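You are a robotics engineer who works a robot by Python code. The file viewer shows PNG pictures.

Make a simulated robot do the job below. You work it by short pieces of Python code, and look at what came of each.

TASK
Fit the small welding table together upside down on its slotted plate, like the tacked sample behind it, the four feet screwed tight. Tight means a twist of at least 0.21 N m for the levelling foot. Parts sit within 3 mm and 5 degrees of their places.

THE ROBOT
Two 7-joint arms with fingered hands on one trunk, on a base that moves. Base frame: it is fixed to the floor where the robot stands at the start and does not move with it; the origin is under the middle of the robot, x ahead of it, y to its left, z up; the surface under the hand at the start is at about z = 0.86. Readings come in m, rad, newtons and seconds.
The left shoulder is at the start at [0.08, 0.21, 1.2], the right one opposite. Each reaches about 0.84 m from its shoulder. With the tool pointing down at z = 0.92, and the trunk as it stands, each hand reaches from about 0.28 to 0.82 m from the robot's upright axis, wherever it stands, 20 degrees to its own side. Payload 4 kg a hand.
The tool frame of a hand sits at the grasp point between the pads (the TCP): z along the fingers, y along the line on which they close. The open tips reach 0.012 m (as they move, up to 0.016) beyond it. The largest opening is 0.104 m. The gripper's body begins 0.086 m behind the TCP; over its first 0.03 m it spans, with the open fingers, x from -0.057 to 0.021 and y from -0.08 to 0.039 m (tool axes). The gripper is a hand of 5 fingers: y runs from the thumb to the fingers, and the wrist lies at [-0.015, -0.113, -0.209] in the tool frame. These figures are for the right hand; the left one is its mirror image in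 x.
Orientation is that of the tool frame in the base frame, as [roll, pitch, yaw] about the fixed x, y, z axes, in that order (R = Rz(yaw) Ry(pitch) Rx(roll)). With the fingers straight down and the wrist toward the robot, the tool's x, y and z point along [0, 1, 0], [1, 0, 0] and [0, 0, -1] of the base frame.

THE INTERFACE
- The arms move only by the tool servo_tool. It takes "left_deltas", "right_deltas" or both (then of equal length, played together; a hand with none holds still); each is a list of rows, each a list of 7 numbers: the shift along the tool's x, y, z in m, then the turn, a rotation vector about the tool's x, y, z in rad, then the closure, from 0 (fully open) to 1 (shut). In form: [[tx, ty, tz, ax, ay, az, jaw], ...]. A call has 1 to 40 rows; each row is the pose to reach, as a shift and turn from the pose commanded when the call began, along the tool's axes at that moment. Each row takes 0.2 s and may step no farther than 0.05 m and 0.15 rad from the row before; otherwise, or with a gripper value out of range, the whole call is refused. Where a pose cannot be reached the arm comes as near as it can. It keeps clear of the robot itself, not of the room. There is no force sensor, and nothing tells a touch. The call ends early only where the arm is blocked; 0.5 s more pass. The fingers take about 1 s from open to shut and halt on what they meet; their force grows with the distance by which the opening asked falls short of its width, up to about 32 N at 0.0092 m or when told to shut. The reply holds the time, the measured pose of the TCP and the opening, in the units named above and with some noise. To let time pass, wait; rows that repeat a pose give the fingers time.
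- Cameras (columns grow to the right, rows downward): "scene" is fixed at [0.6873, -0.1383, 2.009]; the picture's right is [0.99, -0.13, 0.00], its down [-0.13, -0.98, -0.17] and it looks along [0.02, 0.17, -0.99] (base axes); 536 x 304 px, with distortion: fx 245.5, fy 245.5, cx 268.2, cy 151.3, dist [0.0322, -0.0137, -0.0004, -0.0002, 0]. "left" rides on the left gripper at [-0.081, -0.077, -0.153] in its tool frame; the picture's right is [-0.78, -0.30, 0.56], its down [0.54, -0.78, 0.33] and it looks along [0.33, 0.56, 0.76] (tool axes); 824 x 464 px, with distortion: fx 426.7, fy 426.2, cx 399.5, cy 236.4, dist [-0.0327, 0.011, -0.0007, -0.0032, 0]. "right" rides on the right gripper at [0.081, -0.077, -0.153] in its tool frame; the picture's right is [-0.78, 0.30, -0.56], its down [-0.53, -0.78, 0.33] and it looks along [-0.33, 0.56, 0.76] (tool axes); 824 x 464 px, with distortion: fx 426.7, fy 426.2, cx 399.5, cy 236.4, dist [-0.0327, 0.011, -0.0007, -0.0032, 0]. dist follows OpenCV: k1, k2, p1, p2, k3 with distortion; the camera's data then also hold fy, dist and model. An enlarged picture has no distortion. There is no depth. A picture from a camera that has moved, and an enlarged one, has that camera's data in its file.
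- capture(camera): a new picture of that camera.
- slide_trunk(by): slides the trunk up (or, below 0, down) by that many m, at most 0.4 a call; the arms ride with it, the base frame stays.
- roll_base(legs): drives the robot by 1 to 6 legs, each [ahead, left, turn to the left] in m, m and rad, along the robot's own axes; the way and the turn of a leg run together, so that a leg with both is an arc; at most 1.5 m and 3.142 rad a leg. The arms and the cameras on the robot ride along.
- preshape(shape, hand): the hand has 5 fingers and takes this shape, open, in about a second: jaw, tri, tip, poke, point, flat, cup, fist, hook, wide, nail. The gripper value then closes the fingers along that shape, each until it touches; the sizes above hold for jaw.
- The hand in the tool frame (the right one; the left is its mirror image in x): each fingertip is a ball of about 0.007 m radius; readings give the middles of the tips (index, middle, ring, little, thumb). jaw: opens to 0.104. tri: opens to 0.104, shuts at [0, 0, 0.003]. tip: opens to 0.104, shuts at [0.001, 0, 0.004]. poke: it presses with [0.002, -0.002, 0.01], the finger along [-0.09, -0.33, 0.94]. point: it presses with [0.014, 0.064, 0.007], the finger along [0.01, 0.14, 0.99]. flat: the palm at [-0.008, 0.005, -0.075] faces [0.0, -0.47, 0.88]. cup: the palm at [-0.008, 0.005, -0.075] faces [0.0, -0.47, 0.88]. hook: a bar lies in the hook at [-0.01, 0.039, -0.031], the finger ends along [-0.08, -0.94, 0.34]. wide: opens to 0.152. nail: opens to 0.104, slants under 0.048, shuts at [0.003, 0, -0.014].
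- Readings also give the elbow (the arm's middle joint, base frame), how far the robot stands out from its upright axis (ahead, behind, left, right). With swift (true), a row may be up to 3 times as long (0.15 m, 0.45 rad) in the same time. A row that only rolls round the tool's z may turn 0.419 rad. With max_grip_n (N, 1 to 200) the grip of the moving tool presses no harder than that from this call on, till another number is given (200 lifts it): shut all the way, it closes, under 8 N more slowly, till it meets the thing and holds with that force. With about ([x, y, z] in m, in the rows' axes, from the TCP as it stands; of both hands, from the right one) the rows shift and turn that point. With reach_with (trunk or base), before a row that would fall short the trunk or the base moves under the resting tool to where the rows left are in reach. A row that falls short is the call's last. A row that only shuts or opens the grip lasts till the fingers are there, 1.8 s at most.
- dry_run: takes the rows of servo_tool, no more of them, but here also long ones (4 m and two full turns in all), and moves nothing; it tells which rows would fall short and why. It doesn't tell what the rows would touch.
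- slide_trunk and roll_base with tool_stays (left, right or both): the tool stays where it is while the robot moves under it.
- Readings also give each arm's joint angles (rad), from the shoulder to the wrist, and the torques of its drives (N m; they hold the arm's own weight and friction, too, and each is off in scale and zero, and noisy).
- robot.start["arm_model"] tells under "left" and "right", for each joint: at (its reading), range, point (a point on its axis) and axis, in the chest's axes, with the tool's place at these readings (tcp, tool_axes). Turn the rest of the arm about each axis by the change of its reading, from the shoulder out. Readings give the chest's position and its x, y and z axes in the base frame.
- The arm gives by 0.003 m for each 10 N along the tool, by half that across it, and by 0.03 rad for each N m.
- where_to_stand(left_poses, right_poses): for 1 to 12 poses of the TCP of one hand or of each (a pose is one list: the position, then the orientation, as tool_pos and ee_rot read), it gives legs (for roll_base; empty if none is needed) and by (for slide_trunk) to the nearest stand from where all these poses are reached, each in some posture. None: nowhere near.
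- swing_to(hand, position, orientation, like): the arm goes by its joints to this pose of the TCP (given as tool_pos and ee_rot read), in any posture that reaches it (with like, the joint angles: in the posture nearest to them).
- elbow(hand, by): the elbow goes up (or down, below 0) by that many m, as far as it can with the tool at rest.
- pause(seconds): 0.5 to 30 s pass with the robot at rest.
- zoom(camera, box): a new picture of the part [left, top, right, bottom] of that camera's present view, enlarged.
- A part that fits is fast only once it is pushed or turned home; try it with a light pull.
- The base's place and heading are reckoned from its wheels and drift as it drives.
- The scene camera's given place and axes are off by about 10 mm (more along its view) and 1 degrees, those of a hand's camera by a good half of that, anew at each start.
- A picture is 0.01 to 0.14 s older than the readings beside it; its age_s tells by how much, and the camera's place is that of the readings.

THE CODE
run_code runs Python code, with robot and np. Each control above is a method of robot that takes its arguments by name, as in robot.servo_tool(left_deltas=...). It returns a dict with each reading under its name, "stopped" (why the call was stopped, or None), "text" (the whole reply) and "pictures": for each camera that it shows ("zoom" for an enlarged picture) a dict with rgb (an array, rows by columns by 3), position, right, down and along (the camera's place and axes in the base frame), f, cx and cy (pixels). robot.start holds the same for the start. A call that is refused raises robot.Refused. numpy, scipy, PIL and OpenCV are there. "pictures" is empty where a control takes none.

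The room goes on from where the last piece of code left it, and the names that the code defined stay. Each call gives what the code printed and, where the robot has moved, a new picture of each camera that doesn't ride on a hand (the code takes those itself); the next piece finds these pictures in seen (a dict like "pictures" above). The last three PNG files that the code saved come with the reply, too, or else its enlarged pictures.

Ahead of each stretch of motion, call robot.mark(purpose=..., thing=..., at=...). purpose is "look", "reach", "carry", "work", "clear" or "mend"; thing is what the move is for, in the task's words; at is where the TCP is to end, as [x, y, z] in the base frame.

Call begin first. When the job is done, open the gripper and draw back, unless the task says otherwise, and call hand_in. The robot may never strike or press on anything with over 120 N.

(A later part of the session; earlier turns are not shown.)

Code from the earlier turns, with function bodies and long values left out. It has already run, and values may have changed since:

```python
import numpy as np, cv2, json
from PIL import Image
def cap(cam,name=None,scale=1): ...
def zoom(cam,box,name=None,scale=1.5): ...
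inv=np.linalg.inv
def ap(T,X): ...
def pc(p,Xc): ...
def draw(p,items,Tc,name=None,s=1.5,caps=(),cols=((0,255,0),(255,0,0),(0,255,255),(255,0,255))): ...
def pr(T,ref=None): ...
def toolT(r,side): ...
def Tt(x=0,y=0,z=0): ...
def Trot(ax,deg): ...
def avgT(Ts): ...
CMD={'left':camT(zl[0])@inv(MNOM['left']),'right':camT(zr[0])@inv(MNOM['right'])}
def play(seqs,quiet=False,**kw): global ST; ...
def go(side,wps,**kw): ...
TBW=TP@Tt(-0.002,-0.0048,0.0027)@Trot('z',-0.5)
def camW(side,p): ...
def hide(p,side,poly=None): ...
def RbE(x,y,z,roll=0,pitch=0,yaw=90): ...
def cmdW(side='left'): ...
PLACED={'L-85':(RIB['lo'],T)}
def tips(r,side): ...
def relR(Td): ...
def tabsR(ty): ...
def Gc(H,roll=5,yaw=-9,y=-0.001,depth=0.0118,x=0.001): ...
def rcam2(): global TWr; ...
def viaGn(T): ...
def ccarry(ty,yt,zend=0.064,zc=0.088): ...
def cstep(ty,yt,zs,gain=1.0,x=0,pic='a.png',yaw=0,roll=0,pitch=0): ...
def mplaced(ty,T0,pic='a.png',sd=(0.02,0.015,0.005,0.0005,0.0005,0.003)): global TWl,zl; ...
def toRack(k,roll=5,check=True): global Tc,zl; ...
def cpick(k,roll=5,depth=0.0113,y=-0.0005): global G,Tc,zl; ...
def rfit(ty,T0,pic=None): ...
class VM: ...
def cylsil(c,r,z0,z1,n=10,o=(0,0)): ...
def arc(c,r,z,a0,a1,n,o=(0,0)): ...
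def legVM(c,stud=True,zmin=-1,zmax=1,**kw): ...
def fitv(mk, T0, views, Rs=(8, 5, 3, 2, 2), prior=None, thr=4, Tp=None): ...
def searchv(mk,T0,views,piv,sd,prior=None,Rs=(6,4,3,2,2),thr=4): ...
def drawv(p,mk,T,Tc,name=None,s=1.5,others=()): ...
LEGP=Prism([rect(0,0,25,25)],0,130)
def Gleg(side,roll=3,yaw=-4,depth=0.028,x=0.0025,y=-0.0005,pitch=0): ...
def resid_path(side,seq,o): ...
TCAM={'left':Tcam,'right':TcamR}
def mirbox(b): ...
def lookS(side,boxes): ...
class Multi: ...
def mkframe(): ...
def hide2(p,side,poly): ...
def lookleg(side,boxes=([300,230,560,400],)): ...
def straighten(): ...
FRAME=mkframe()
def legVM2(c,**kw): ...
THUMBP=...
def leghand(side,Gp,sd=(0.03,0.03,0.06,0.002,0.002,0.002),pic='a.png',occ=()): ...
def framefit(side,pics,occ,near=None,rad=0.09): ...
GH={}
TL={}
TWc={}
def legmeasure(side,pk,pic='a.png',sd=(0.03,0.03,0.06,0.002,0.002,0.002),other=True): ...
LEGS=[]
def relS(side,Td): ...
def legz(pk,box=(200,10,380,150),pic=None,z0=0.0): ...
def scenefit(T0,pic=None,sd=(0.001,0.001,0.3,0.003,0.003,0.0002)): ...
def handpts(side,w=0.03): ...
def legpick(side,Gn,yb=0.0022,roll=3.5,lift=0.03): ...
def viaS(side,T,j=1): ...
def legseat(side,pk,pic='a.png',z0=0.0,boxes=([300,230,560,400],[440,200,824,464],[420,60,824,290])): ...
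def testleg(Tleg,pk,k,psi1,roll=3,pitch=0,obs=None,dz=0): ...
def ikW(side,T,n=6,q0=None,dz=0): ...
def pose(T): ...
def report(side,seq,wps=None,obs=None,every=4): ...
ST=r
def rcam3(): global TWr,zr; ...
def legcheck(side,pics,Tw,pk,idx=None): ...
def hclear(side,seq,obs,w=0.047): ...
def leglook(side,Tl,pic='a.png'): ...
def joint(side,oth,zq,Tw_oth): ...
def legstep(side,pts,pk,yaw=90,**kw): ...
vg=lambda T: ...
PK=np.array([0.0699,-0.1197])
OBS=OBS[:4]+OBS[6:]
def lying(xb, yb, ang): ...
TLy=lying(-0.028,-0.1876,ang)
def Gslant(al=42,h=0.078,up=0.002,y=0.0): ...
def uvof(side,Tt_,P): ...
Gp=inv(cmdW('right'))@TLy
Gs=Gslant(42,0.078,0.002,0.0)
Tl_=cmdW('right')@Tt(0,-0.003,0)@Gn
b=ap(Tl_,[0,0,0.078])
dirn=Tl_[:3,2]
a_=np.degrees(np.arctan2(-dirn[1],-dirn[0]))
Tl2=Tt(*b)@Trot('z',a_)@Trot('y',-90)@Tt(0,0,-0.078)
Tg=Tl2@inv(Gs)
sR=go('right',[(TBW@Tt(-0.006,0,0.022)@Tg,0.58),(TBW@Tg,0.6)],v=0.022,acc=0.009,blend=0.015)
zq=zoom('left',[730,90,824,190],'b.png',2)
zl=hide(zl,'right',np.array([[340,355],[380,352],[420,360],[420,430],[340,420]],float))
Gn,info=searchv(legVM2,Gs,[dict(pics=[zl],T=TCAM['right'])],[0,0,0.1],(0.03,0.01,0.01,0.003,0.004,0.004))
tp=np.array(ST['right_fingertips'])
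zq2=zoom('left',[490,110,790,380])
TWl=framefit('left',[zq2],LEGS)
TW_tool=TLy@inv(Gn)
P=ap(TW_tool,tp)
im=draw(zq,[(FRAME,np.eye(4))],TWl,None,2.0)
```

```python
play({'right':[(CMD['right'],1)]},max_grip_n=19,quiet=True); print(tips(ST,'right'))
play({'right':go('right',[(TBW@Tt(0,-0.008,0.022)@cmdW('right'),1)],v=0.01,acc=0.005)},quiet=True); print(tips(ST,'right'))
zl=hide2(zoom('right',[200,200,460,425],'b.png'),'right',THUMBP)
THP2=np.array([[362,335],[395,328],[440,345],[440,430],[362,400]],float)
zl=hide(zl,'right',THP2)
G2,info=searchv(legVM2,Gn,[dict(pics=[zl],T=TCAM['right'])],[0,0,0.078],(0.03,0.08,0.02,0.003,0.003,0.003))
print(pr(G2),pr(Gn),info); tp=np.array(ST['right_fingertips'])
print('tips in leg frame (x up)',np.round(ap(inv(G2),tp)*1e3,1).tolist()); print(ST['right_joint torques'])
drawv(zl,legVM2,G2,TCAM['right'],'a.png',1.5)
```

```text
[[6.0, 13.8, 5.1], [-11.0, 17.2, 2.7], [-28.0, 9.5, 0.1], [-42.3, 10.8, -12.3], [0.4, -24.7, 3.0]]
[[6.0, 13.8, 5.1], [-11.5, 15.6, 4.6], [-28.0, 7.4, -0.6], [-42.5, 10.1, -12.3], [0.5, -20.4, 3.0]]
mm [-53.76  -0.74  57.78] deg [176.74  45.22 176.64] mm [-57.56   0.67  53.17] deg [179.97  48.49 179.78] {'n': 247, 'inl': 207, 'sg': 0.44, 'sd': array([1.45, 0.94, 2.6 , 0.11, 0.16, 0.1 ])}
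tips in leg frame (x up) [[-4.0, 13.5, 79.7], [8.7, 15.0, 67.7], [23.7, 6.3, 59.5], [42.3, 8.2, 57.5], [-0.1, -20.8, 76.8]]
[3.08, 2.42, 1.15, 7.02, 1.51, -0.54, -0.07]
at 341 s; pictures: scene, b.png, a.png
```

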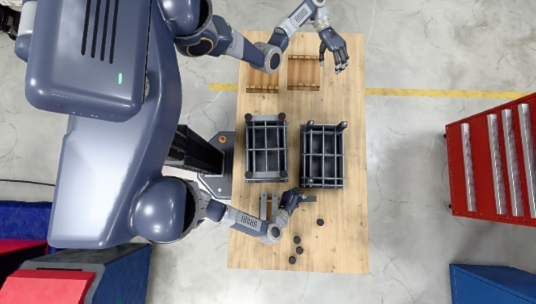

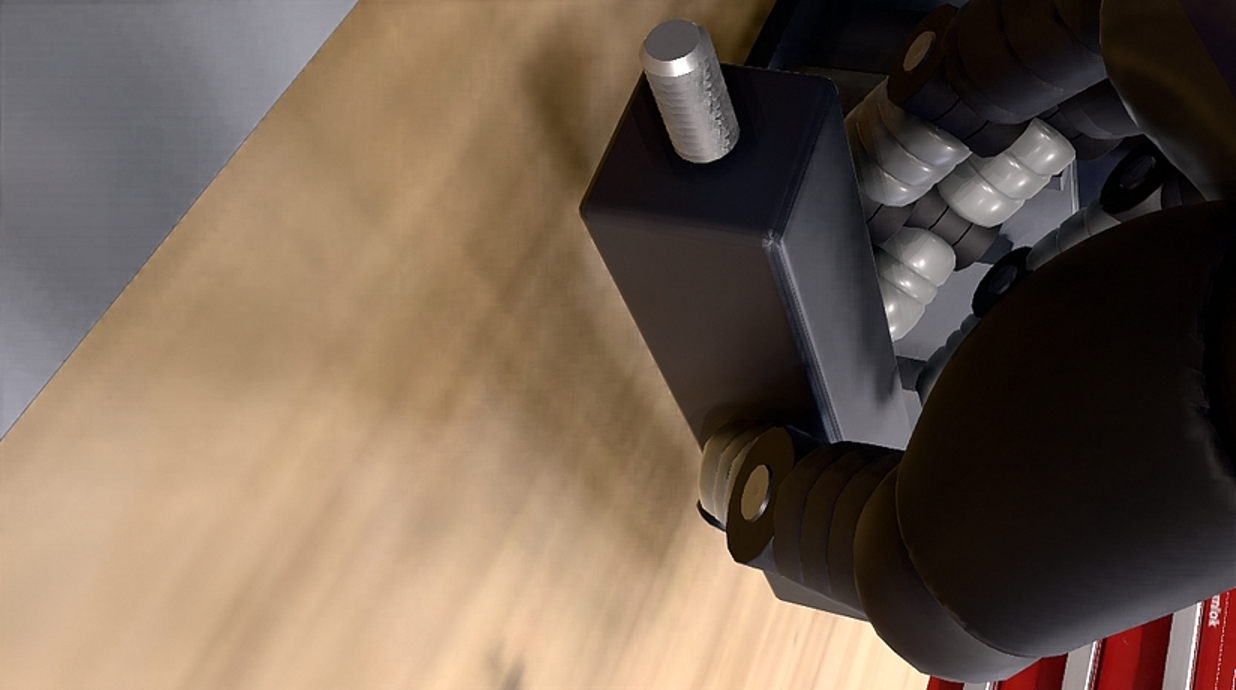

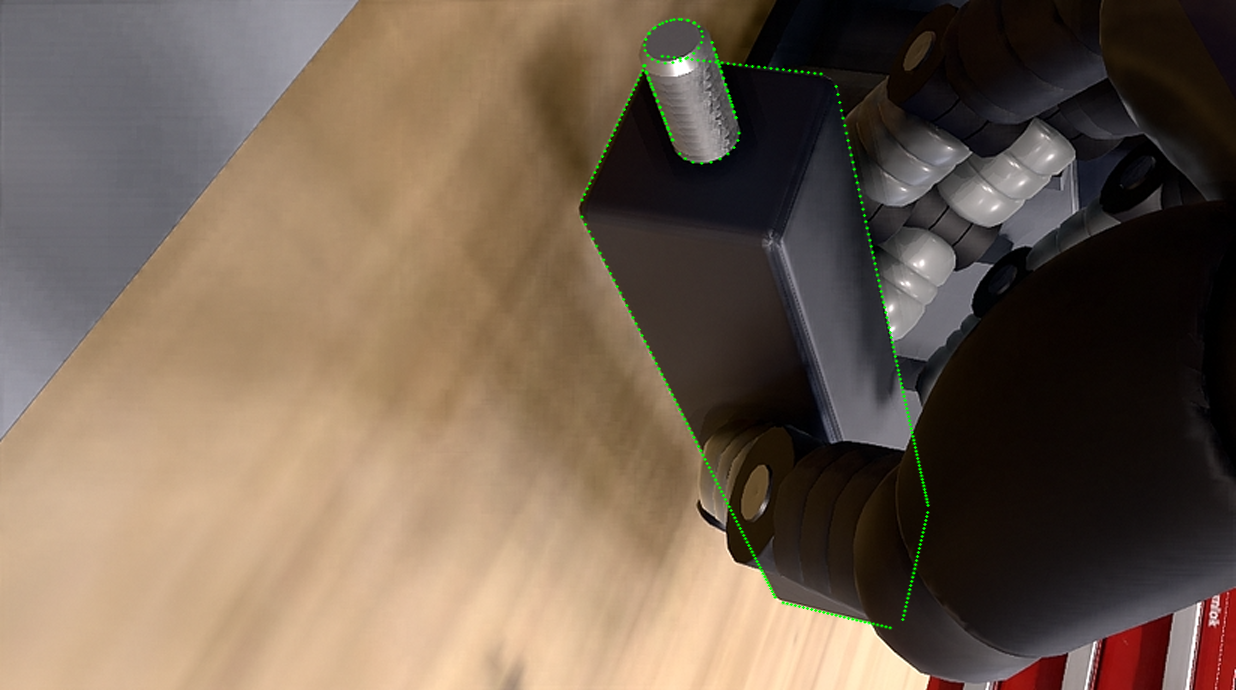

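```python
GH['right']=G2
def legpose(x,y,z,el,yaw): return Tt(x,y,z)@Trot('z',yaw)@Trot('y',-(90-el))@Tt(0,0,-0.078)
print(pr(cmdW('right')@G2))
wR=[viaS('right',legpose(-0.09,-0.235,0.095,42,-22)),viaS('right',legpose(-0.02,-0.235,0.145,88,-75)),viaS('right',RbE(0.05,-0.145,0.069,0,0,-90)),viaS('right',RbE(0.064,-0.114,0.056,0,0,-90))]
sR=go('right',wR,v=0.026,w=0.11,acc=0.008,blend=0.035,vend=0.007)
oR=report('right',sR,wR,obs=OBS,every=2); print(hclear('right',sR,OBS,w=0.03))
print([np.round(ap(inv(TBW)@T@G2,[0,0,0]),3).tolist() for T,j in sR])
```

```text
mm [ -29.71 -193.73   22.17] deg [-41.74 -86.39  45.9 ]
right rows 28 (np.float64(0.26), 0, 6, np.float64(0.87)) res 0.0 clr 0.161
   0 [-0.11 -0.2   0.03] [-0.35 -0.11  0.74  1.26  1.1  -1.17 -2.74] elbow [-0.49 -0.21  0.3 ]
   2 [-0.1  -0.21  0.04] [-0.34 -0.08  0.76  1.31  1.   -1.21 -2.52] elbow [-0.48 -0.21  0.29]
   4 [-0.1  -0.22  0.06] [-0.32 -0.    0.8   1.37  0.83 -1.33 -2.23] elbow [-0.45 -0.2   0.29]
   6 [-0.09 -0.23  0.08] [-0.28  0.11  0.82  1.38  0.67 -1.47 -2.  ] elbow [-0.42 -0.19  0.29]
   8 [-0.09 -0.23  0.09] [-0.22  0.24  0.84  1.35  0.51 -1.6  -1.8 ] elbow [-0.38 -0.18  0.3 ]
   10 [-0.08 -0.24  0.11] [-0.16  0.33  0.87  1.28  0.47 -1.65 -1.65] elbow [-0.35 -0.18  0.3 ]
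   12 [-0.07 -0.24  0.11] [-0.11  0.4   0.91  1.21  0.45 -1.67 -1.5 ] elbow [-0.33 -0.18  0.31]
   14 [-0.05 -0.24  0.12] [-0.07  0.46  0.96  1.15  0.44 -1.68 -1.35] elbow [-0.31 -0.18  0.32]
   16 [-0.04 -0.24  0.13] [-0.05  0.51  1.    1.1   0.43 -1.67 -1.19] elbow [-0.3  -0.18  0.32]
   18 [-0.03 -0.24  0.14] [-0.03  0.54  1.06  1.06  0.42 -1.66 -1.02] elbow [-0.29 -0.18  0.33]
   20 [-0.01 -0.22  0.15] [-0.1   0.55  1.12  1.06  0.44 -1.59 -0.85] elbow [-0.29 -0.17  0.33]
   22 [ 0.02 -0.19  0.15] [-0.28  0.53  1.18  1.11  0.49 -1.42 -0.72] elbow [-0.3  -0.15  0.33]
   24 [ 0.05 -0.15  0.15] [-0.44  0.53  1.23  1.12  0.51 -1.23 -0.6 ] elbow [-0.31 -0.12  0.33]
   26 [ 0.06 -0.12  0.14] [-0.47  0.55  1.22  1.05  0.5  -1.15 -0.6 ] elbow [-0.31 -0.12  0.33]
   27 [ 0.06 -0.12  0.13] [-0.48  0.56  1.22  1.04  0.5  -1.14 -0.6 ] elbow [-0.31 -0.12  0.33]
every row is in reach

[0.021 0.021 0.023 0.03  0.037 0.04  0.046 0.048 0.047 0.048 0.05  0.055 0.062 0.064 0.067 0.071 0.076 0.082 0.089 0.084 0.074 0.062 0.057 0.062 0.074 0.077
 0.078 0.079]
[[-0.029, -0.195, 0.023], [-0.028, -0.2, 0.024], [-0.027, -0.207, 0.025], [-0.027, -0.216, 0.028], [-0.027, -0.225, 0.03], [-0.028, -0.233, 0.032], [-0.03, -0.241, 0.035], [-0.032, -0.248, 0.038], [-0.035, -0.254, 0.041], [-0.035, -0.257, 0.043], [-0.033, -0.258, 0.044], [-0.032, -0.258, 0.045], [-0.031, -0.257, 0.046], [-0.029, -0.256, 0.048], [-0.028, -0.255, 0.05], [-0.027, -0.252, 0.052], [-0.026, -0.25, 0.055], [-0.024, -0.247, 0.058], [-0.022, -0.243, 0.062], [-0.018, -0.236, 0.065], [-0.009, -0.223, 0.067], [0.006, -0.204, 0.068], [0.021, -0.183, 0.068], [0.037, -0.162, 0.069], [0.051, -0.142, 0.067], [0.058, -0.127, 0.061], [0.062, -0.118, 0.057], [0.064, -0.114, 0.056]]
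at 341 s; pictures: scene
```

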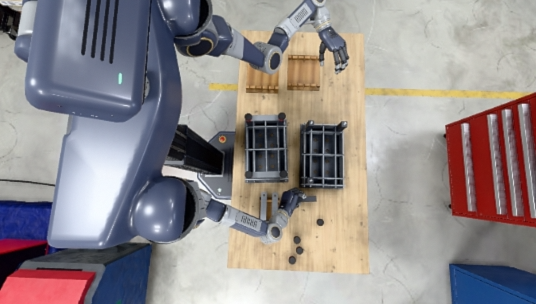

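```python
wR=[viaS('right',legpose(-0.09,-0.235,0.095,42,-22)),viaS('right',legpose(-0.02,-0.235,0.14,88,-75)),viaS('right',RbE(0.03,-0.18,0.068,0,0,-90))]
sR=go('right',wR,v=0.026,w=0.11,acc=0.008,blend=0.035,vend=0.008)
robot.mark(purpose='mend',thing='leg',at=[float(x) for x in viaS('right',RbE(PK[0],PK[1],0,0,0,-90))[0][:3,3]])
r=play({'right':sR}); print(tips(ST,'right'))
def slook(box=[290,200,470,425]):
    z=hide2(zoom('right',box),'right',THUMBP); return hide(z,'right',THP2)
zl=slook()
G3,info=searchv(legVM2,G2,[dict(pics=[zl],T=TCAM['right'])],[0,0,0.078],(0.03,0.08,0.02,0.003,0.003,0.003))
print(pr(G3),pr(G2),info); tp=np.array(ST['right_fingertips'])
print('tips in leg frame (x up)',np.round(ap(inv(G3),tp)*1e3,1).tolist()); print(pr(cmdW('right')@G3))
drawv(zl,legVM2,G3,TCAM['right'],'a.png',1.5); pR=cap('right','b.png',1.5); pL=zoom('left',[480,40,824,300],'c.png')
```

```text
t 346.0 right rows 25 err mm [-1.57  0.6  -1.07] deg [-0.07 -0.03 -0.05] open 0.0141 elbowW [-0.306 -0.131  0.332] q [-0.387, 0.522, 1.295, 1.166, 0.501, -1.346, -0.668] chest 1.4606
[[5.1, 14.0, 4.3], [-11.0, 14.4, 2.5], [-28.0, 7.4, -0.6], [-42.5, 10.1, -12.3], [0.5, -20.4, 3.0]]
mm [-56.61  -1.36  55.57] deg [178.    47.66 178.56] mm [-53.76  -0.74  57.78] deg [176.74  45.22 176.64] {'n': 241, 'inl': 219, 'sg': 0.39, 'sd': array([1.26, 0.9 , 2.6 , 0.1 , 0.14, 0.08])}
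tips in leg frame (x up) [[-3.4, 14.1, 80.4], [8.8, 14.5, 69.7], [22.4, 7.4, 59.1], [40.9, 9.9, 56.3], [0.1, -20.3, 77.3]]
mm [  29.24 -183.56   67.52] deg [ -0.11  -2.38 -91.43]
at 346 s; pictures: scene, a.png, b.png, c.png
```

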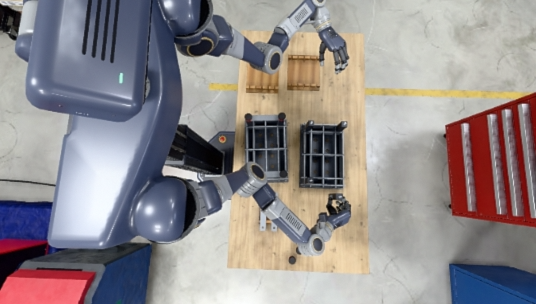

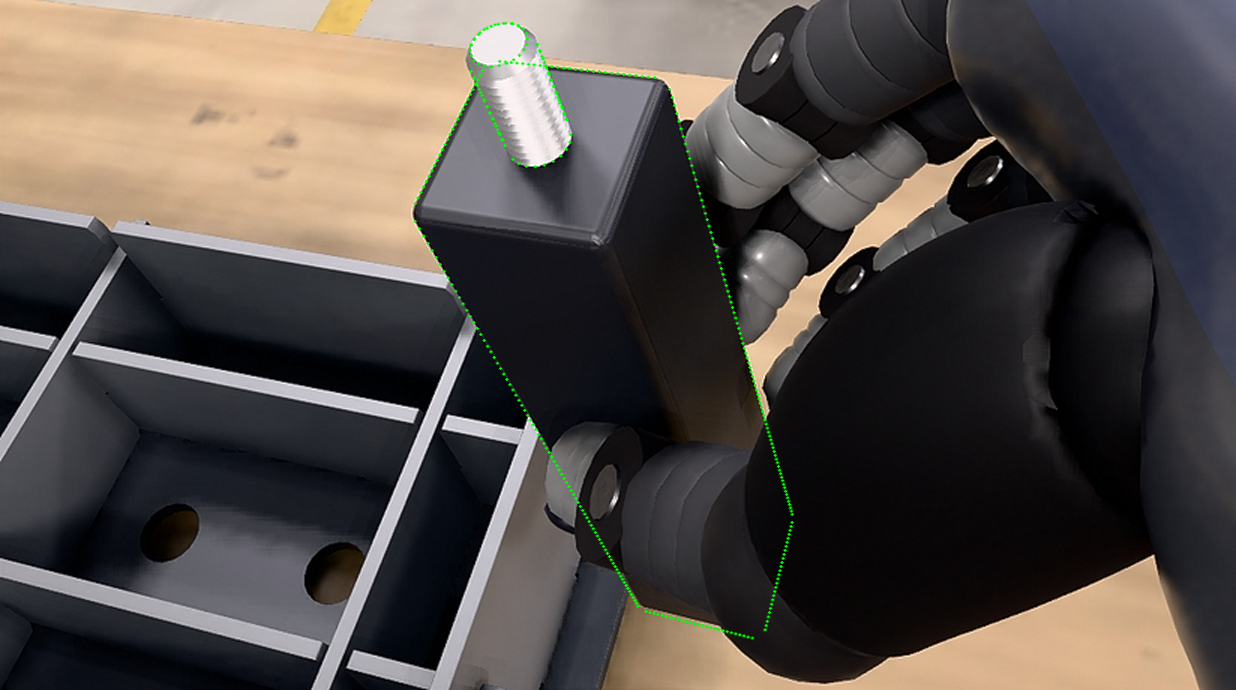

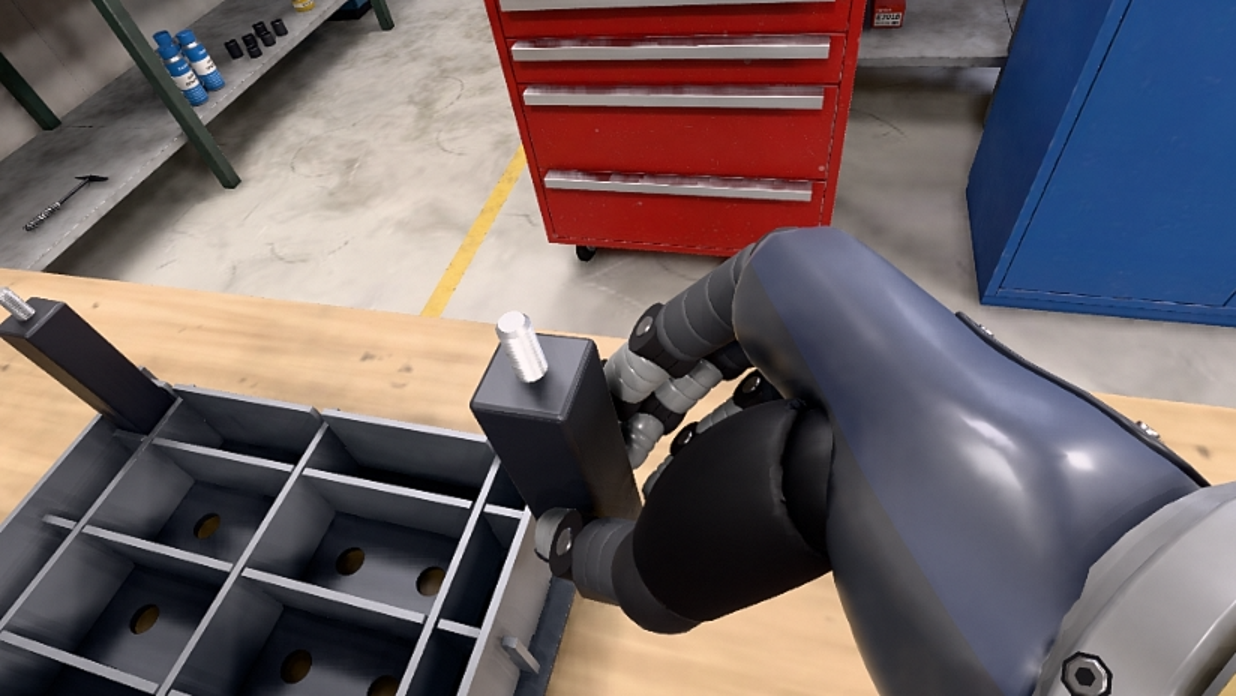

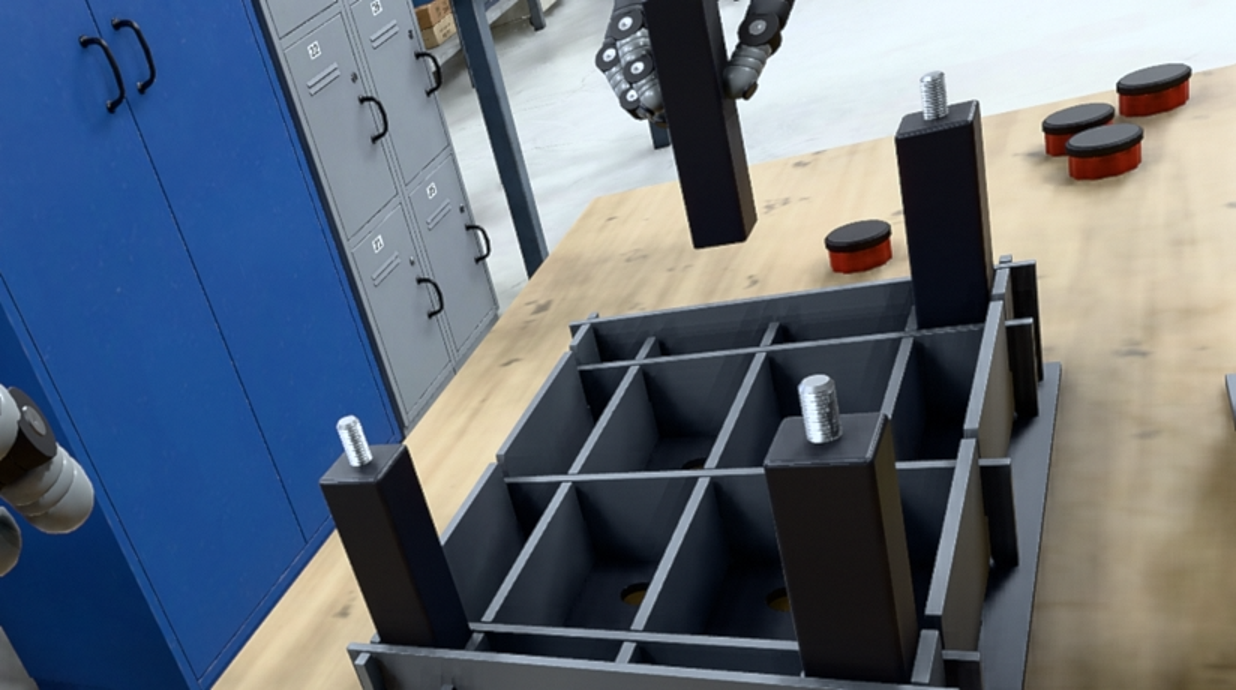

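```python
for m,T in PLACED:
    P=ap(T,m.P); print(np.round(P.min(0)*1e3,1),np.round(P.max(0)*1e3,1))
def smeasure(pk,pic='a.png',lbox=[560,20,720,220]):
    global TWl
    z1=slook(); z2=hide2(zoom('right',[0,230,420,464]),'right',THUMBP); Tc=camW('right',z1); TC=TCAM['right']
    G,info=searchv(legVM2,GH['right'],[dict(pics=[z1],T=TC,occ=[(FRAME,TC@inv(Tc))])],[0,0,0.078],(0.02,0.03,0.02,0.002,0.002,0.002))
    z2=hide(z2,'right',THP2)
    Tw=framefit('right',[z2,z1],[(LEGP,Tc@inv(TC)@G)]+LEGS,pk,0.16); TWc['right']=Tw
    zq=zoom('left',lbox); T0=Tw@inv(TC)@G; print('own',pr(T0))
    T,info=fitv(legVM2,T0,[dict(pics=[z1],T=Tw,occ=[(FRAME,np.eye(4))]),dict(pics=[zq],T=TWl,occ=[(FRAME,np.eye(4))]+LEGS)],Rs=(12,8,6,4,3,2,2)); print('joint',pr(T),info)
    TL['right']=T; GH['right']=TC@inv(Tw)@T; print('in hand',pr(GH['right']))
    a=drawv(z1,legVM2,T,Tw,None,1.0,others=[(FRAME,np.eye(4))]); b=drawv(zq,legVM2,T,TWl,None,1.0,others=[(FRAME,np.eye(4))]+LEGS)
    h=min(a.shape[0],b.shape[0]); Image.fromarray(np.hstack([a[:h],b[:h]])).save(pic); return T
GH['right']=G3
zq2=zoom('left',[490,110,790,380]); TWl=framefit('left',[zq2],LEGS); print(pr(TWl))
T=smeasure(PK,lbox=[600,10,760,170])
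```

```text
Traceback (most recent call last):
  File "code207", line 1, in <module>
    for m,T in PLACED:
        ^^^
ValueError: too many values to unpack (expected 2)
at 346 s; pictures: none, as the robot has not moved
```

```python
print(type(PLACED), PLACED if isinstance(PLACED,dict) and False else '')
for it in (PLACED.values() if isinstance(PLACED,dict) else PLACED):
    try:
        m,T=it[:2]; P=ap(T,m.P); print(np.round(P.min(0)*1e3,1),np.round(P.max(0)*1e3,1))
    except Exception as e: print(e, it); break
def smeasure(pk,pic='a.png',lbox=[560,20,720,220]):
    global TWl
    z1=slook(); z2=hide2(zoom('right',[0,230,420,464]),'right',THUMBP); Tc=camW('right',z1); TC=TCAM['right']
    G,info=searchv(legVM2,GH['right'],[dict(pics=[z1],T=TC,occ=[(FRAME,TC@inv(Tc))])],[0,0,0.078],(0.02,0.03,0.02,0.002,0.002,0.002))
    z2=hide(z2,'right',THP2)
    Tw=framefit('right',[z2,z1],[(LEGP,Tc@inv(TC)@G)]+LEGS,pk,0.16); TWc['right']=Tw
    zq=zoom('left',lbox); T0=Tw@inv(TC)@G; print('own',pr(T0))
    T,info=fitv(legVM2,T0,[dict(pics=[z1],T=Tw,occ=[(FRAME,np.eye(4))]),dict(pics=[zq],T=TWl,occ=[(FRAME,np.eye(4))]+LEGS)],Rs=(12,8,6,4,3,2,2)); print('joint',pr(T),info)
    TL['right']=T; GH['right']=TC@inv(Tw)@T; print('in hand',pr(GH['right']))
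    a=drawv(z1,legVM2,T,Tw,None,1.0,others=[(FRAME,np.eye(4))]); b=drawv(zq,legVM2,T,TWl,None,1.0,others=[(FRAME,np.eye(4))]+LEGS)
    h=min(a.shape[0],b.shape[0]); Image.fromarray(np.hstack([a[:h],b[:h]])).save(pic); return T
GH['right']=G3
zq2=zoom('left',[490,110,790,380]); TWl=framefit('left',[zq2],LEGS); print(pr(TWl))
T=smeasure(PK,lbox=[600,10,760,170])
```

```text
<class 'dict'> 
[ -87.1 -145.2   -4.4] [-83.  144.8  56. ]
[  52.6 -144.7   -4.4] [ 56.8 145.3  44. ]
[  82.9 -144.3   -4.4] [ 87.1 145.7  56. ]
[ -57.1 -145.1   -4.4] [-53.  144.9  44. ]
[  -2.3 -145.1   -4.4] [  2.  144.9  44. ]
[-95.4 132.8  -4.4] [ 94.6 137.4  56. ]
[ -95.  -107.    -4.4] [  95.  -102.9   44. ]
[ -95.  -136.8   -4.4] [  95.  -132.5   56. ]
[-95.4 102.7  -4.4] [ 94.6 106.8  44. ]
[-95.3  -2.4  -4.4] [94.7  2.4 44. ]
frame mm [0.75 4.12 1.22] deg [ 0.34 -0.18  0.09] 3810 3631 0.33 [0.1  0.14 0.06 0.01 0.03 0.02]
mm [-137.48  414.86  307.48] deg [-116.07   23.97 -141.13]
frame mm [ 1.82  0.37 -0.67] deg [ 0.1  -0.13  0.09] 2094 2063 0.2 [0.13 0.17 0.06 0.01 0.02 0.02]
own mm [  28.52 -184.63   67.85] deg [ -0.26  -2.59 -91.41]
joint mm [  28.26 -184.95   69.89] deg [  0.28  -2.23 -89.25] {'n': 605, 'inl': 484, 'sg': 0.48, 'sd': array([0.25, 0.45, 1.86, 0.05, 0.03, 0.02])}
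in hand mm [-55.42  -1.57  53.9 ] deg [176.25  47.2  175.34]
at 346 s; pictures: a.png
```

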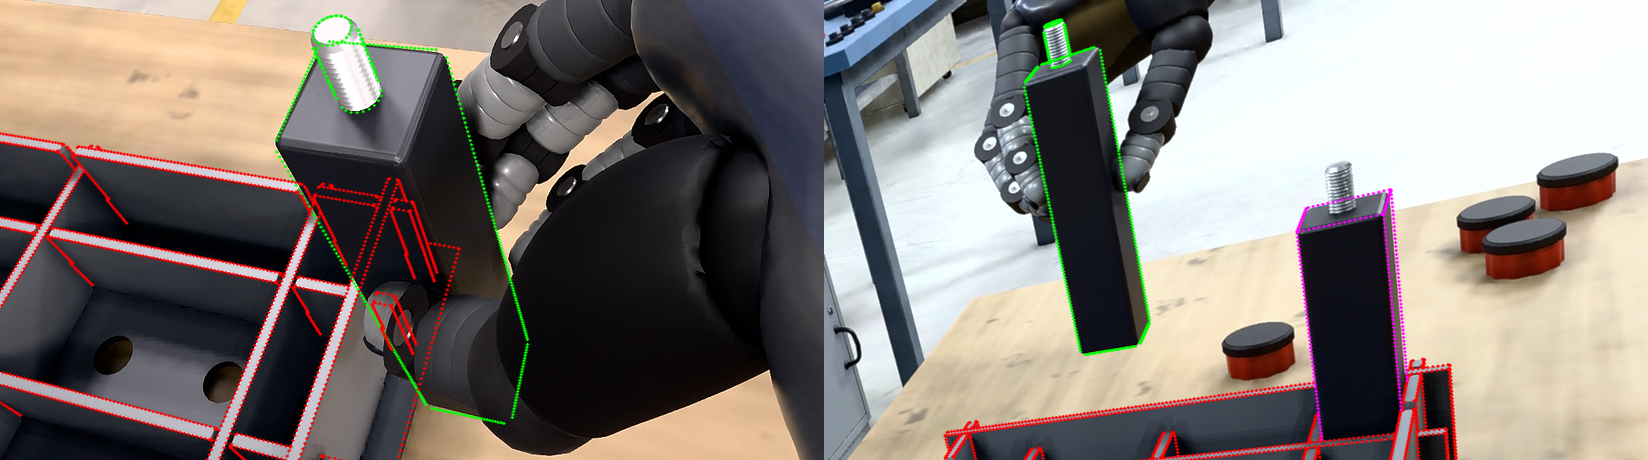

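```python
Town=TWc['right']@inv(TCAM['right'])@G3
TL['right']=avgT([TL['right'],Town]); GH['right']=TCAM['right']@inv(TWc['right'])@TL['right']; print(pr(TL['right']))
wR=[(relS('right',RbE(0.058,-0.122,0.068,0,0,-90)),1),(relS('right',RbE(0.065,-0.115,0.0535,0,0,-90)),1)]
sR=go('right',wR,v=0.022,acc=0.008,blend=0.008,vend=0.005)
print([np.round(ap(TL['right']@inv(GH['right'])@inv(CMD['right'])@T@GH['right'],[0,0,0]),3).tolist() for T,j in sR])
r=play({'right':sR})
T=smeasure(PK,lbox=[560,30,720,200])
```

```text
mm [  28.38 -184.78   68.88] deg [  0.01  -2.4  -90.35]
[[0.03, -0.181, 0.069], [0.035, -0.171, 0.069], [0.042, -0.155, 0.068], [0.05, -0.138, 0.068], [0.057, -0.125, 0.067], [0.061, -0.119, 0.061], [0.064, -0.116, 0.056], [0.065, -0.115, 0.053]]
t 348.1 right rows 8 err mm [-0.32  3.14  0.7 ] deg [-0.22 -0.09  0.22] open 0.0141 elbowW [-0.295 -0.119  0.338] q [-0.456, 0.583, 1.271, 1.0, 0.506, -1.155, -0.646] chest 1.4606
frame mm [ 2.75  0.58 -0.85] deg [ 0.41 -0.13  0.35] 1039 1017 0.18 [0.42 0.34 0.15 0.02 0.03 0.03]
own mm [  66.36 -113.24   53.57] deg [ -0.11  -0.71 -91.39]
joint mm [  66.01 -113.5    55.35] deg [  0.41  -0.3  -88.75] {'n': 594, 'inl': 475, 'sg': 0.51, 'sd': array([0.3 , 0.46, 2.55, 0.05, 0.03, 0.03])}
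in hand mm [-55.87  -1.31  54.22] deg [175.44  47.32 174.26]
at 348 s; pictures: scene, a.png
```

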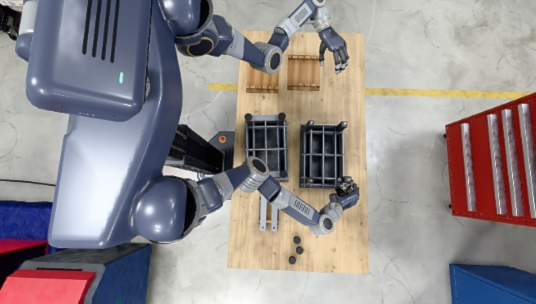

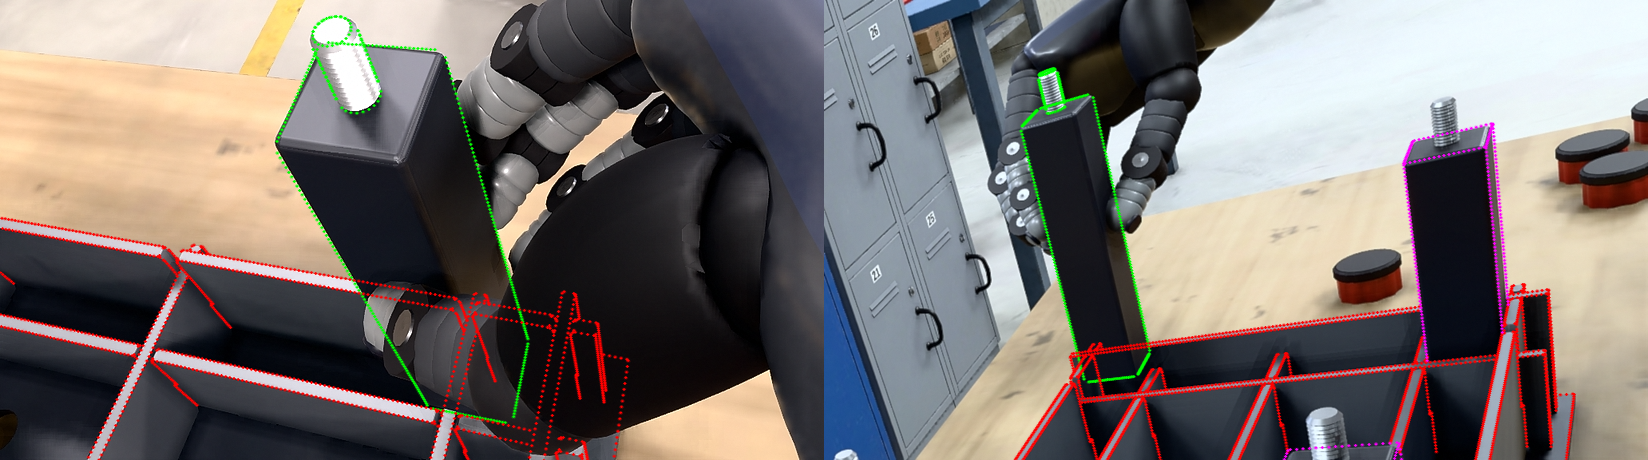

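```python
Town=TWc['right']@inv(TCAM['right'])@G3
TL['right']=avgT([TL['right'],RbE(0.06636,-0.11324,0.05357,-0.11,-0.71,-91.39)]); GH['right']=TCAM['right']@inv(TWc['right'])@TL['right']; print(pr(TL['right']))
legstep('right',[(0.0675,-0.1155,0.051),(0.070,-0.119,0.0495),(0.0714,-0.1212,0.049)],PK,yaw=-90)
T=smeasure(PK,lbox=[560,30,720,200]); zq=zoom('left',[580,130,660,185],'b.png')
```

```text
mm [  66.18 -113.37   54.46] deg [  0.15  -0.5  -90.07]
t 349.2 err mm [-0.65  1.05 -0.24] deg [-0.29 -0.07  0.11] [[5.1, 14.0, 4.3], [-11.0, 14.4, 2.5], [-28.0, 7.4, -0.6], [-42.5, 10.1, -12.3], [0.5, -20.4, 3.0]]
frame mm [ 3.02 -1.12  1.03] deg [-0.09 -0.26  0.13] 1122 1079 0.26 [0.51 0.52 0.17 0.02 0.04 0.04]
own mm [  71.39 -118.97   46.24] deg [ -0.5    1.48 -91.22]
joint mm [  70.3  -119.86   49.32] deg [ -0.01   1.78 -88.28] {'n': 586, 'inl': 454, 'sg': 0.47, 'sd': array([0.32, 0.43, 2.24, 0.05, 0.03, 0.03])}
in hand mm [-54.18  -2.21  53.85] deg [175.09  46.34 174.05]
at 349 s; pictures: scene, a.png, b.png
```

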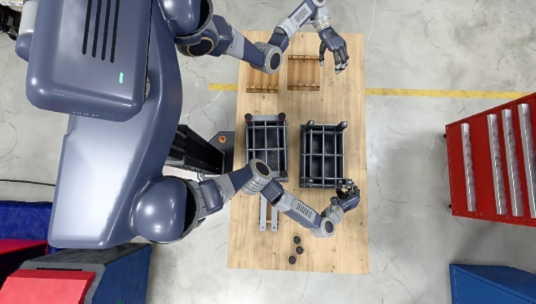

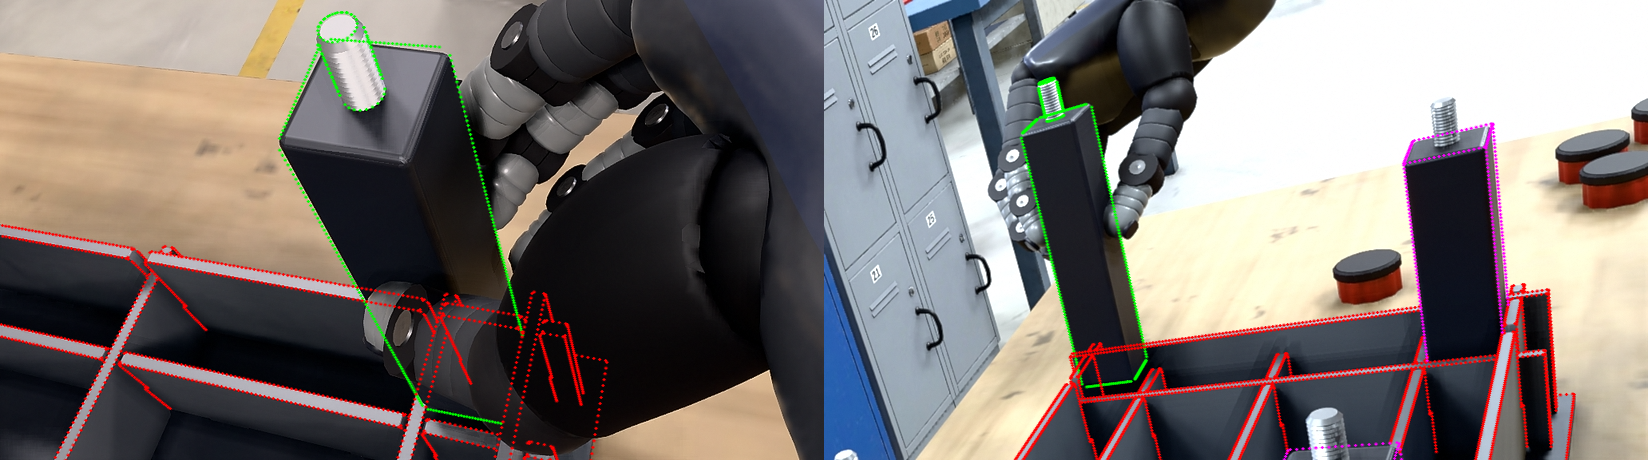

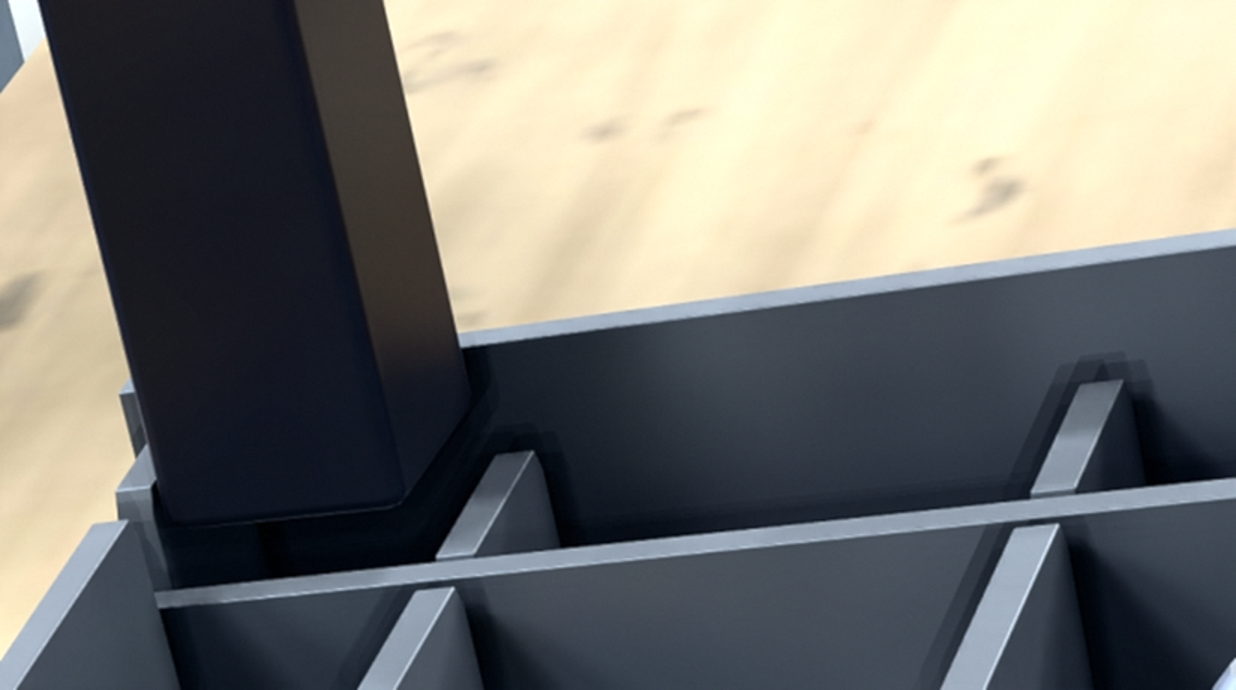

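```python
C0=cmdW('right')
s=[(TBW@Tt(0,0,-0.003)@C0,1),(TBW@Tt(0,0.0003,-0.007)@C0,1),(TBW@Tt(-0.0002,0.0008,-0.012)@C0,1)]
r=play({'right':s},quiet=True); print(pr(toolT(r,'right'),CMD['right']),tips(r,'right'))
T=smeasure(PK,lbox=[560,30,720,200]); zq=zoom('left',[580,130,660,185],'b.png')
```

```text
mm [1.41 2.7  0.15] deg [-0.32  0.05  0.19] [[5.1, 14.0, 4.3], [-11.0, 14.4, 2.5], [-28.0, 7.4, -0.6], [-42.5, 10.1, -12.3], [0.5, -20.4, 3.0]]
frame mm [ 2.81 -1.62  0.73] deg [-0.27 -0.42  0.12] 1123 1046 0.28 [0.53 0.49 0.2  0.02 0.04 0.04]
own mm [  71.41 -118.52   34.59] deg [ -0.89   1.2  -91.34]
joint mm [  70.16 -119.38   37.26] deg [ -0.4    1.59 -88.48] {'n': 547, 'inl': 409, 'sg': 0.49, 'sd': array([0.36, 0.43, 2.45, 0.05, 0.04, 0.03])}
in hand mm [-54.85  -2.76  53.71] deg [175.01  46.69 174.31]
at 350 s; pictures: scene, a.png, b.png
```

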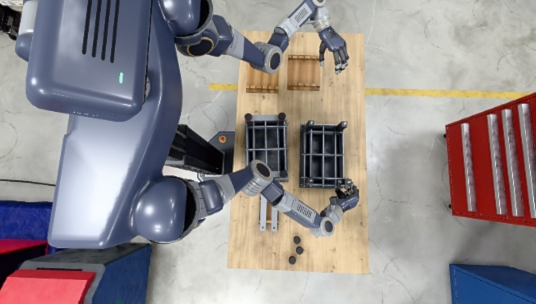

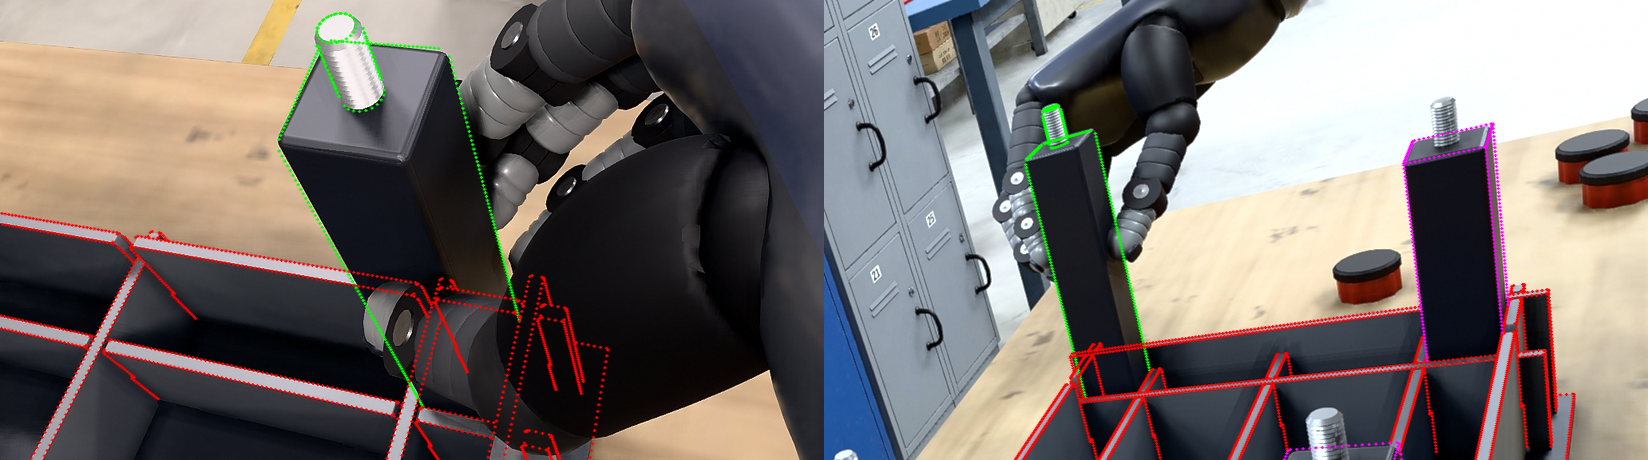

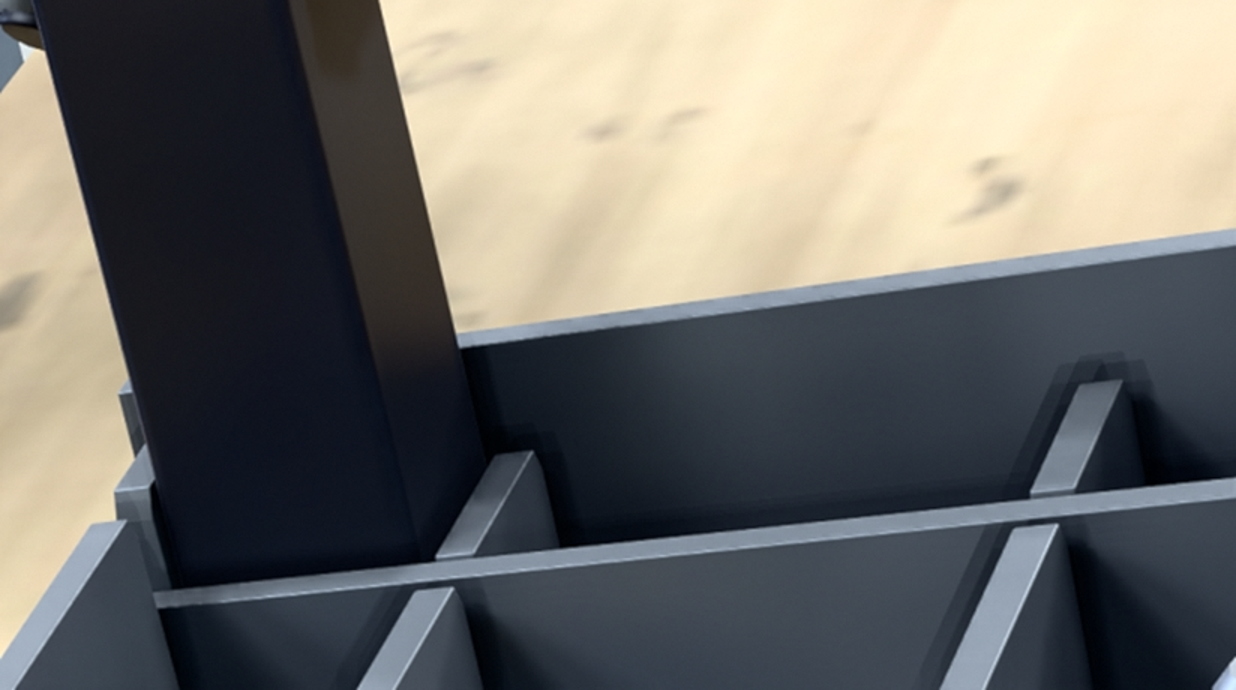

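```python
C0=cmdW('right')
s=[(TBW@Tt(-0.0003,0.0004,-0.005)@C0,1),(TBW@Tt(-0.0006,0.0008,-0.014)@C0,1),(TBW@Tt(-0.0008,0.0012,-0.024)@C0,1),(TBW@Tt(-0.0008,0.0014,-0.030)@C0,1)]
r=play({'right':s},quiet=True); print(pr(toolT(r,'right'),CMD['right']),tips(r,'right'))
T=smeasure(PK,lbox=[560,50,720,200]); zq=zoom('left',[560,110,660,185],'b.png')
```

```text
mm [ 1.78  1.98 -1.1 ] deg [-0.39 -0.13  0.15] [[6.2, 13.2, 5.2], [-11.0, 15.1, 2.7], [-28.0, 7.4, -0.6], [-42.5, 10.1, -12.3], [0.5, -20.4, 3.0]]
frame mm [ 3.66 -0.38 -1.12] deg [ 0.26 -0.29  0.27] 1179 1147 0.18 [0.2  0.19 0.09 0.01 0.02 0.02]
own mm [  70.68 -119.49    8.2 ] deg [ -0.01   0.1  -90.03]
joint mm [  70.22 -119.89    9.92] deg [  0.48   0.41 -87.55] {'n': 500, 'inl': 399, 'sg': 0.51, 'sd': array([0.49, 0.56, 2.87, 0.07, 0.06, 0.03])}
in hand mm [-55.5   -1.03  53.81] deg [174.47  47.21 172.63]
at 351 s; pictures: scene, a.png, b.png
```

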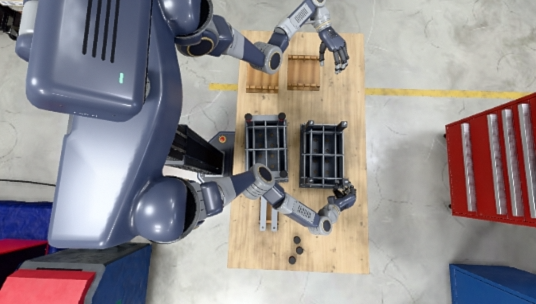

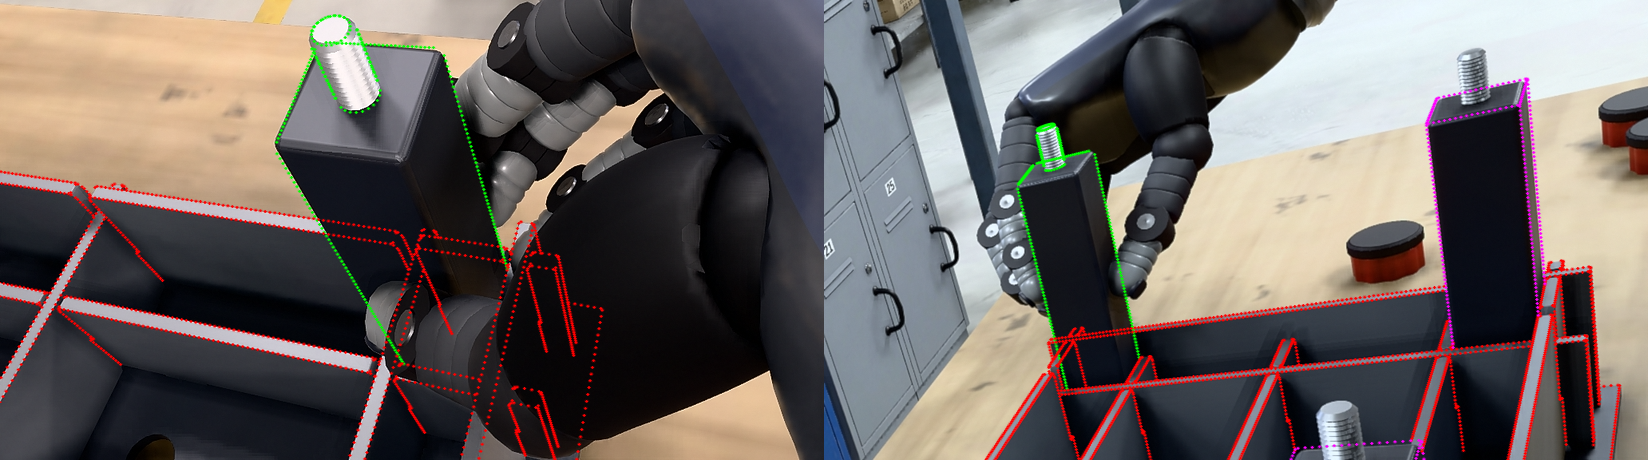

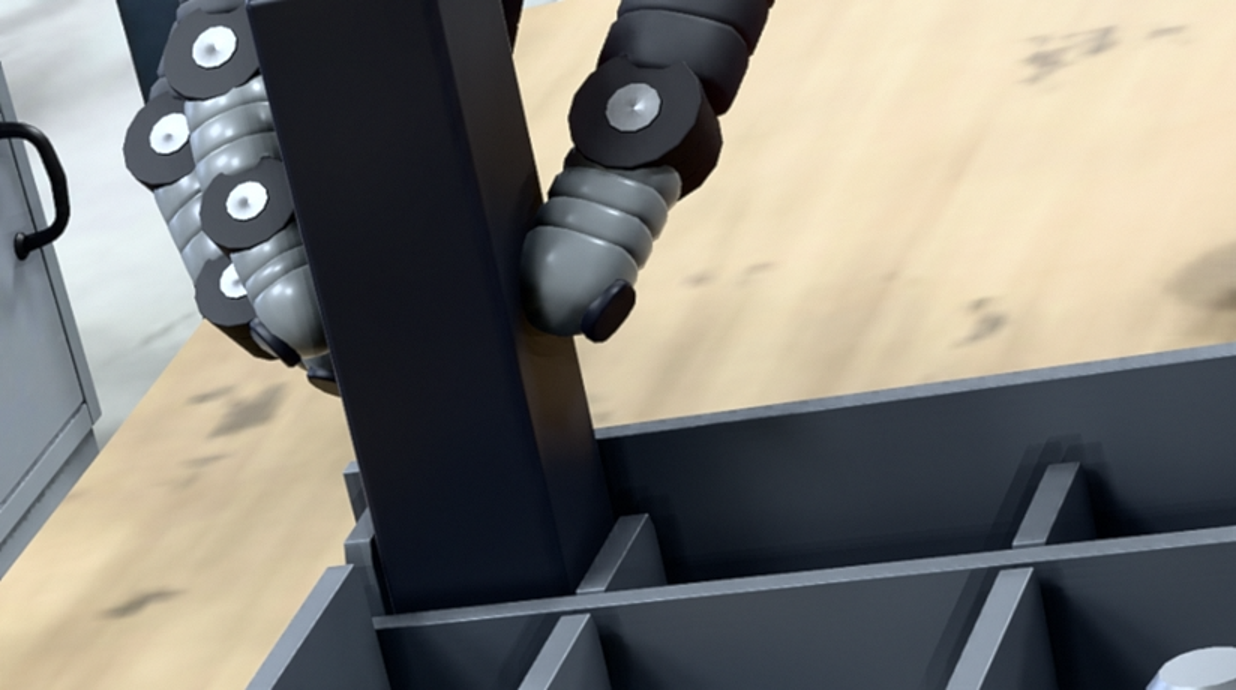

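```python
C0=cmdW('right')
s=[(TBW@Tt(0,0,-0.005)@C0,1),(TBW@Tt(0,0,-0.0095)@C0,1),(TBW@Tt(0,0,-0.0115)@C0,1)]
r=play({'right':s},quiet=True); print(pr(toolT(r,'right'),CMD['right']),tips(r,'right'))
def legtop(pk,box,Tw=None,side='left',pic=None,yaw=90):
    Tw=TWl if Tw is None else Tw; z=zoom(side,box); T0=RbE(pk[0],pk[1],0,0,0,yaw)
    v=dict(pics=[z],T=Tw,occ=[(FRAME,np.eye(4))]+[l for l in LEGS if np.linalg.norm(l[1][:2,3]-pk)>0.02])
    T,info=searchv(legVM2,T0,[v],[0,0,0.02],(0.008,0.008,0.005,0.0003,0.0003,0.003),prior=np.array([2e-3,2e-3,2e-3,2e-5,2e-5,1]))
    print('seat',pr(T),info['n'],info['inl'],info['sg'],'top',np.round(ap(T,[0,0,0.13])*1e3,1))
    if pic: drawv(z,legVM2,T,Tw,pic,others=[(FRAME,np.eye(4))])
    return T
TD=legtop(PK,[560,70,680,190],pic='a.png'); TC_=legtop(np.array([-0.07,-0.12]),[680,40,790,160],pic='b.png')
```

```text
mm [ 3.47  3.65 -3.24] deg [-0.57 -0.24 -0.04] [[6.2, 13.2, 5.2], [-11.0, 15.1, 2.7], [-27.2, 4.0, -1.3], [-42.5, 10.1, -12.3], [0.5, -20.4, 3.0]]
seat mm [  69.94 -119.69    1.97] deg [ 0.6  -0.24 90.07] 244 207 0.57 top [  71.3 -120.2  132. ]
seat mm [ -69.95 -119.99   -0.8 ] deg [ 0.69 -0.16 89.99] 241 153 0.77 top [ -68.4 -120.4  129.2]
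at 352 s; pictures: scene, a.png, b.png
```

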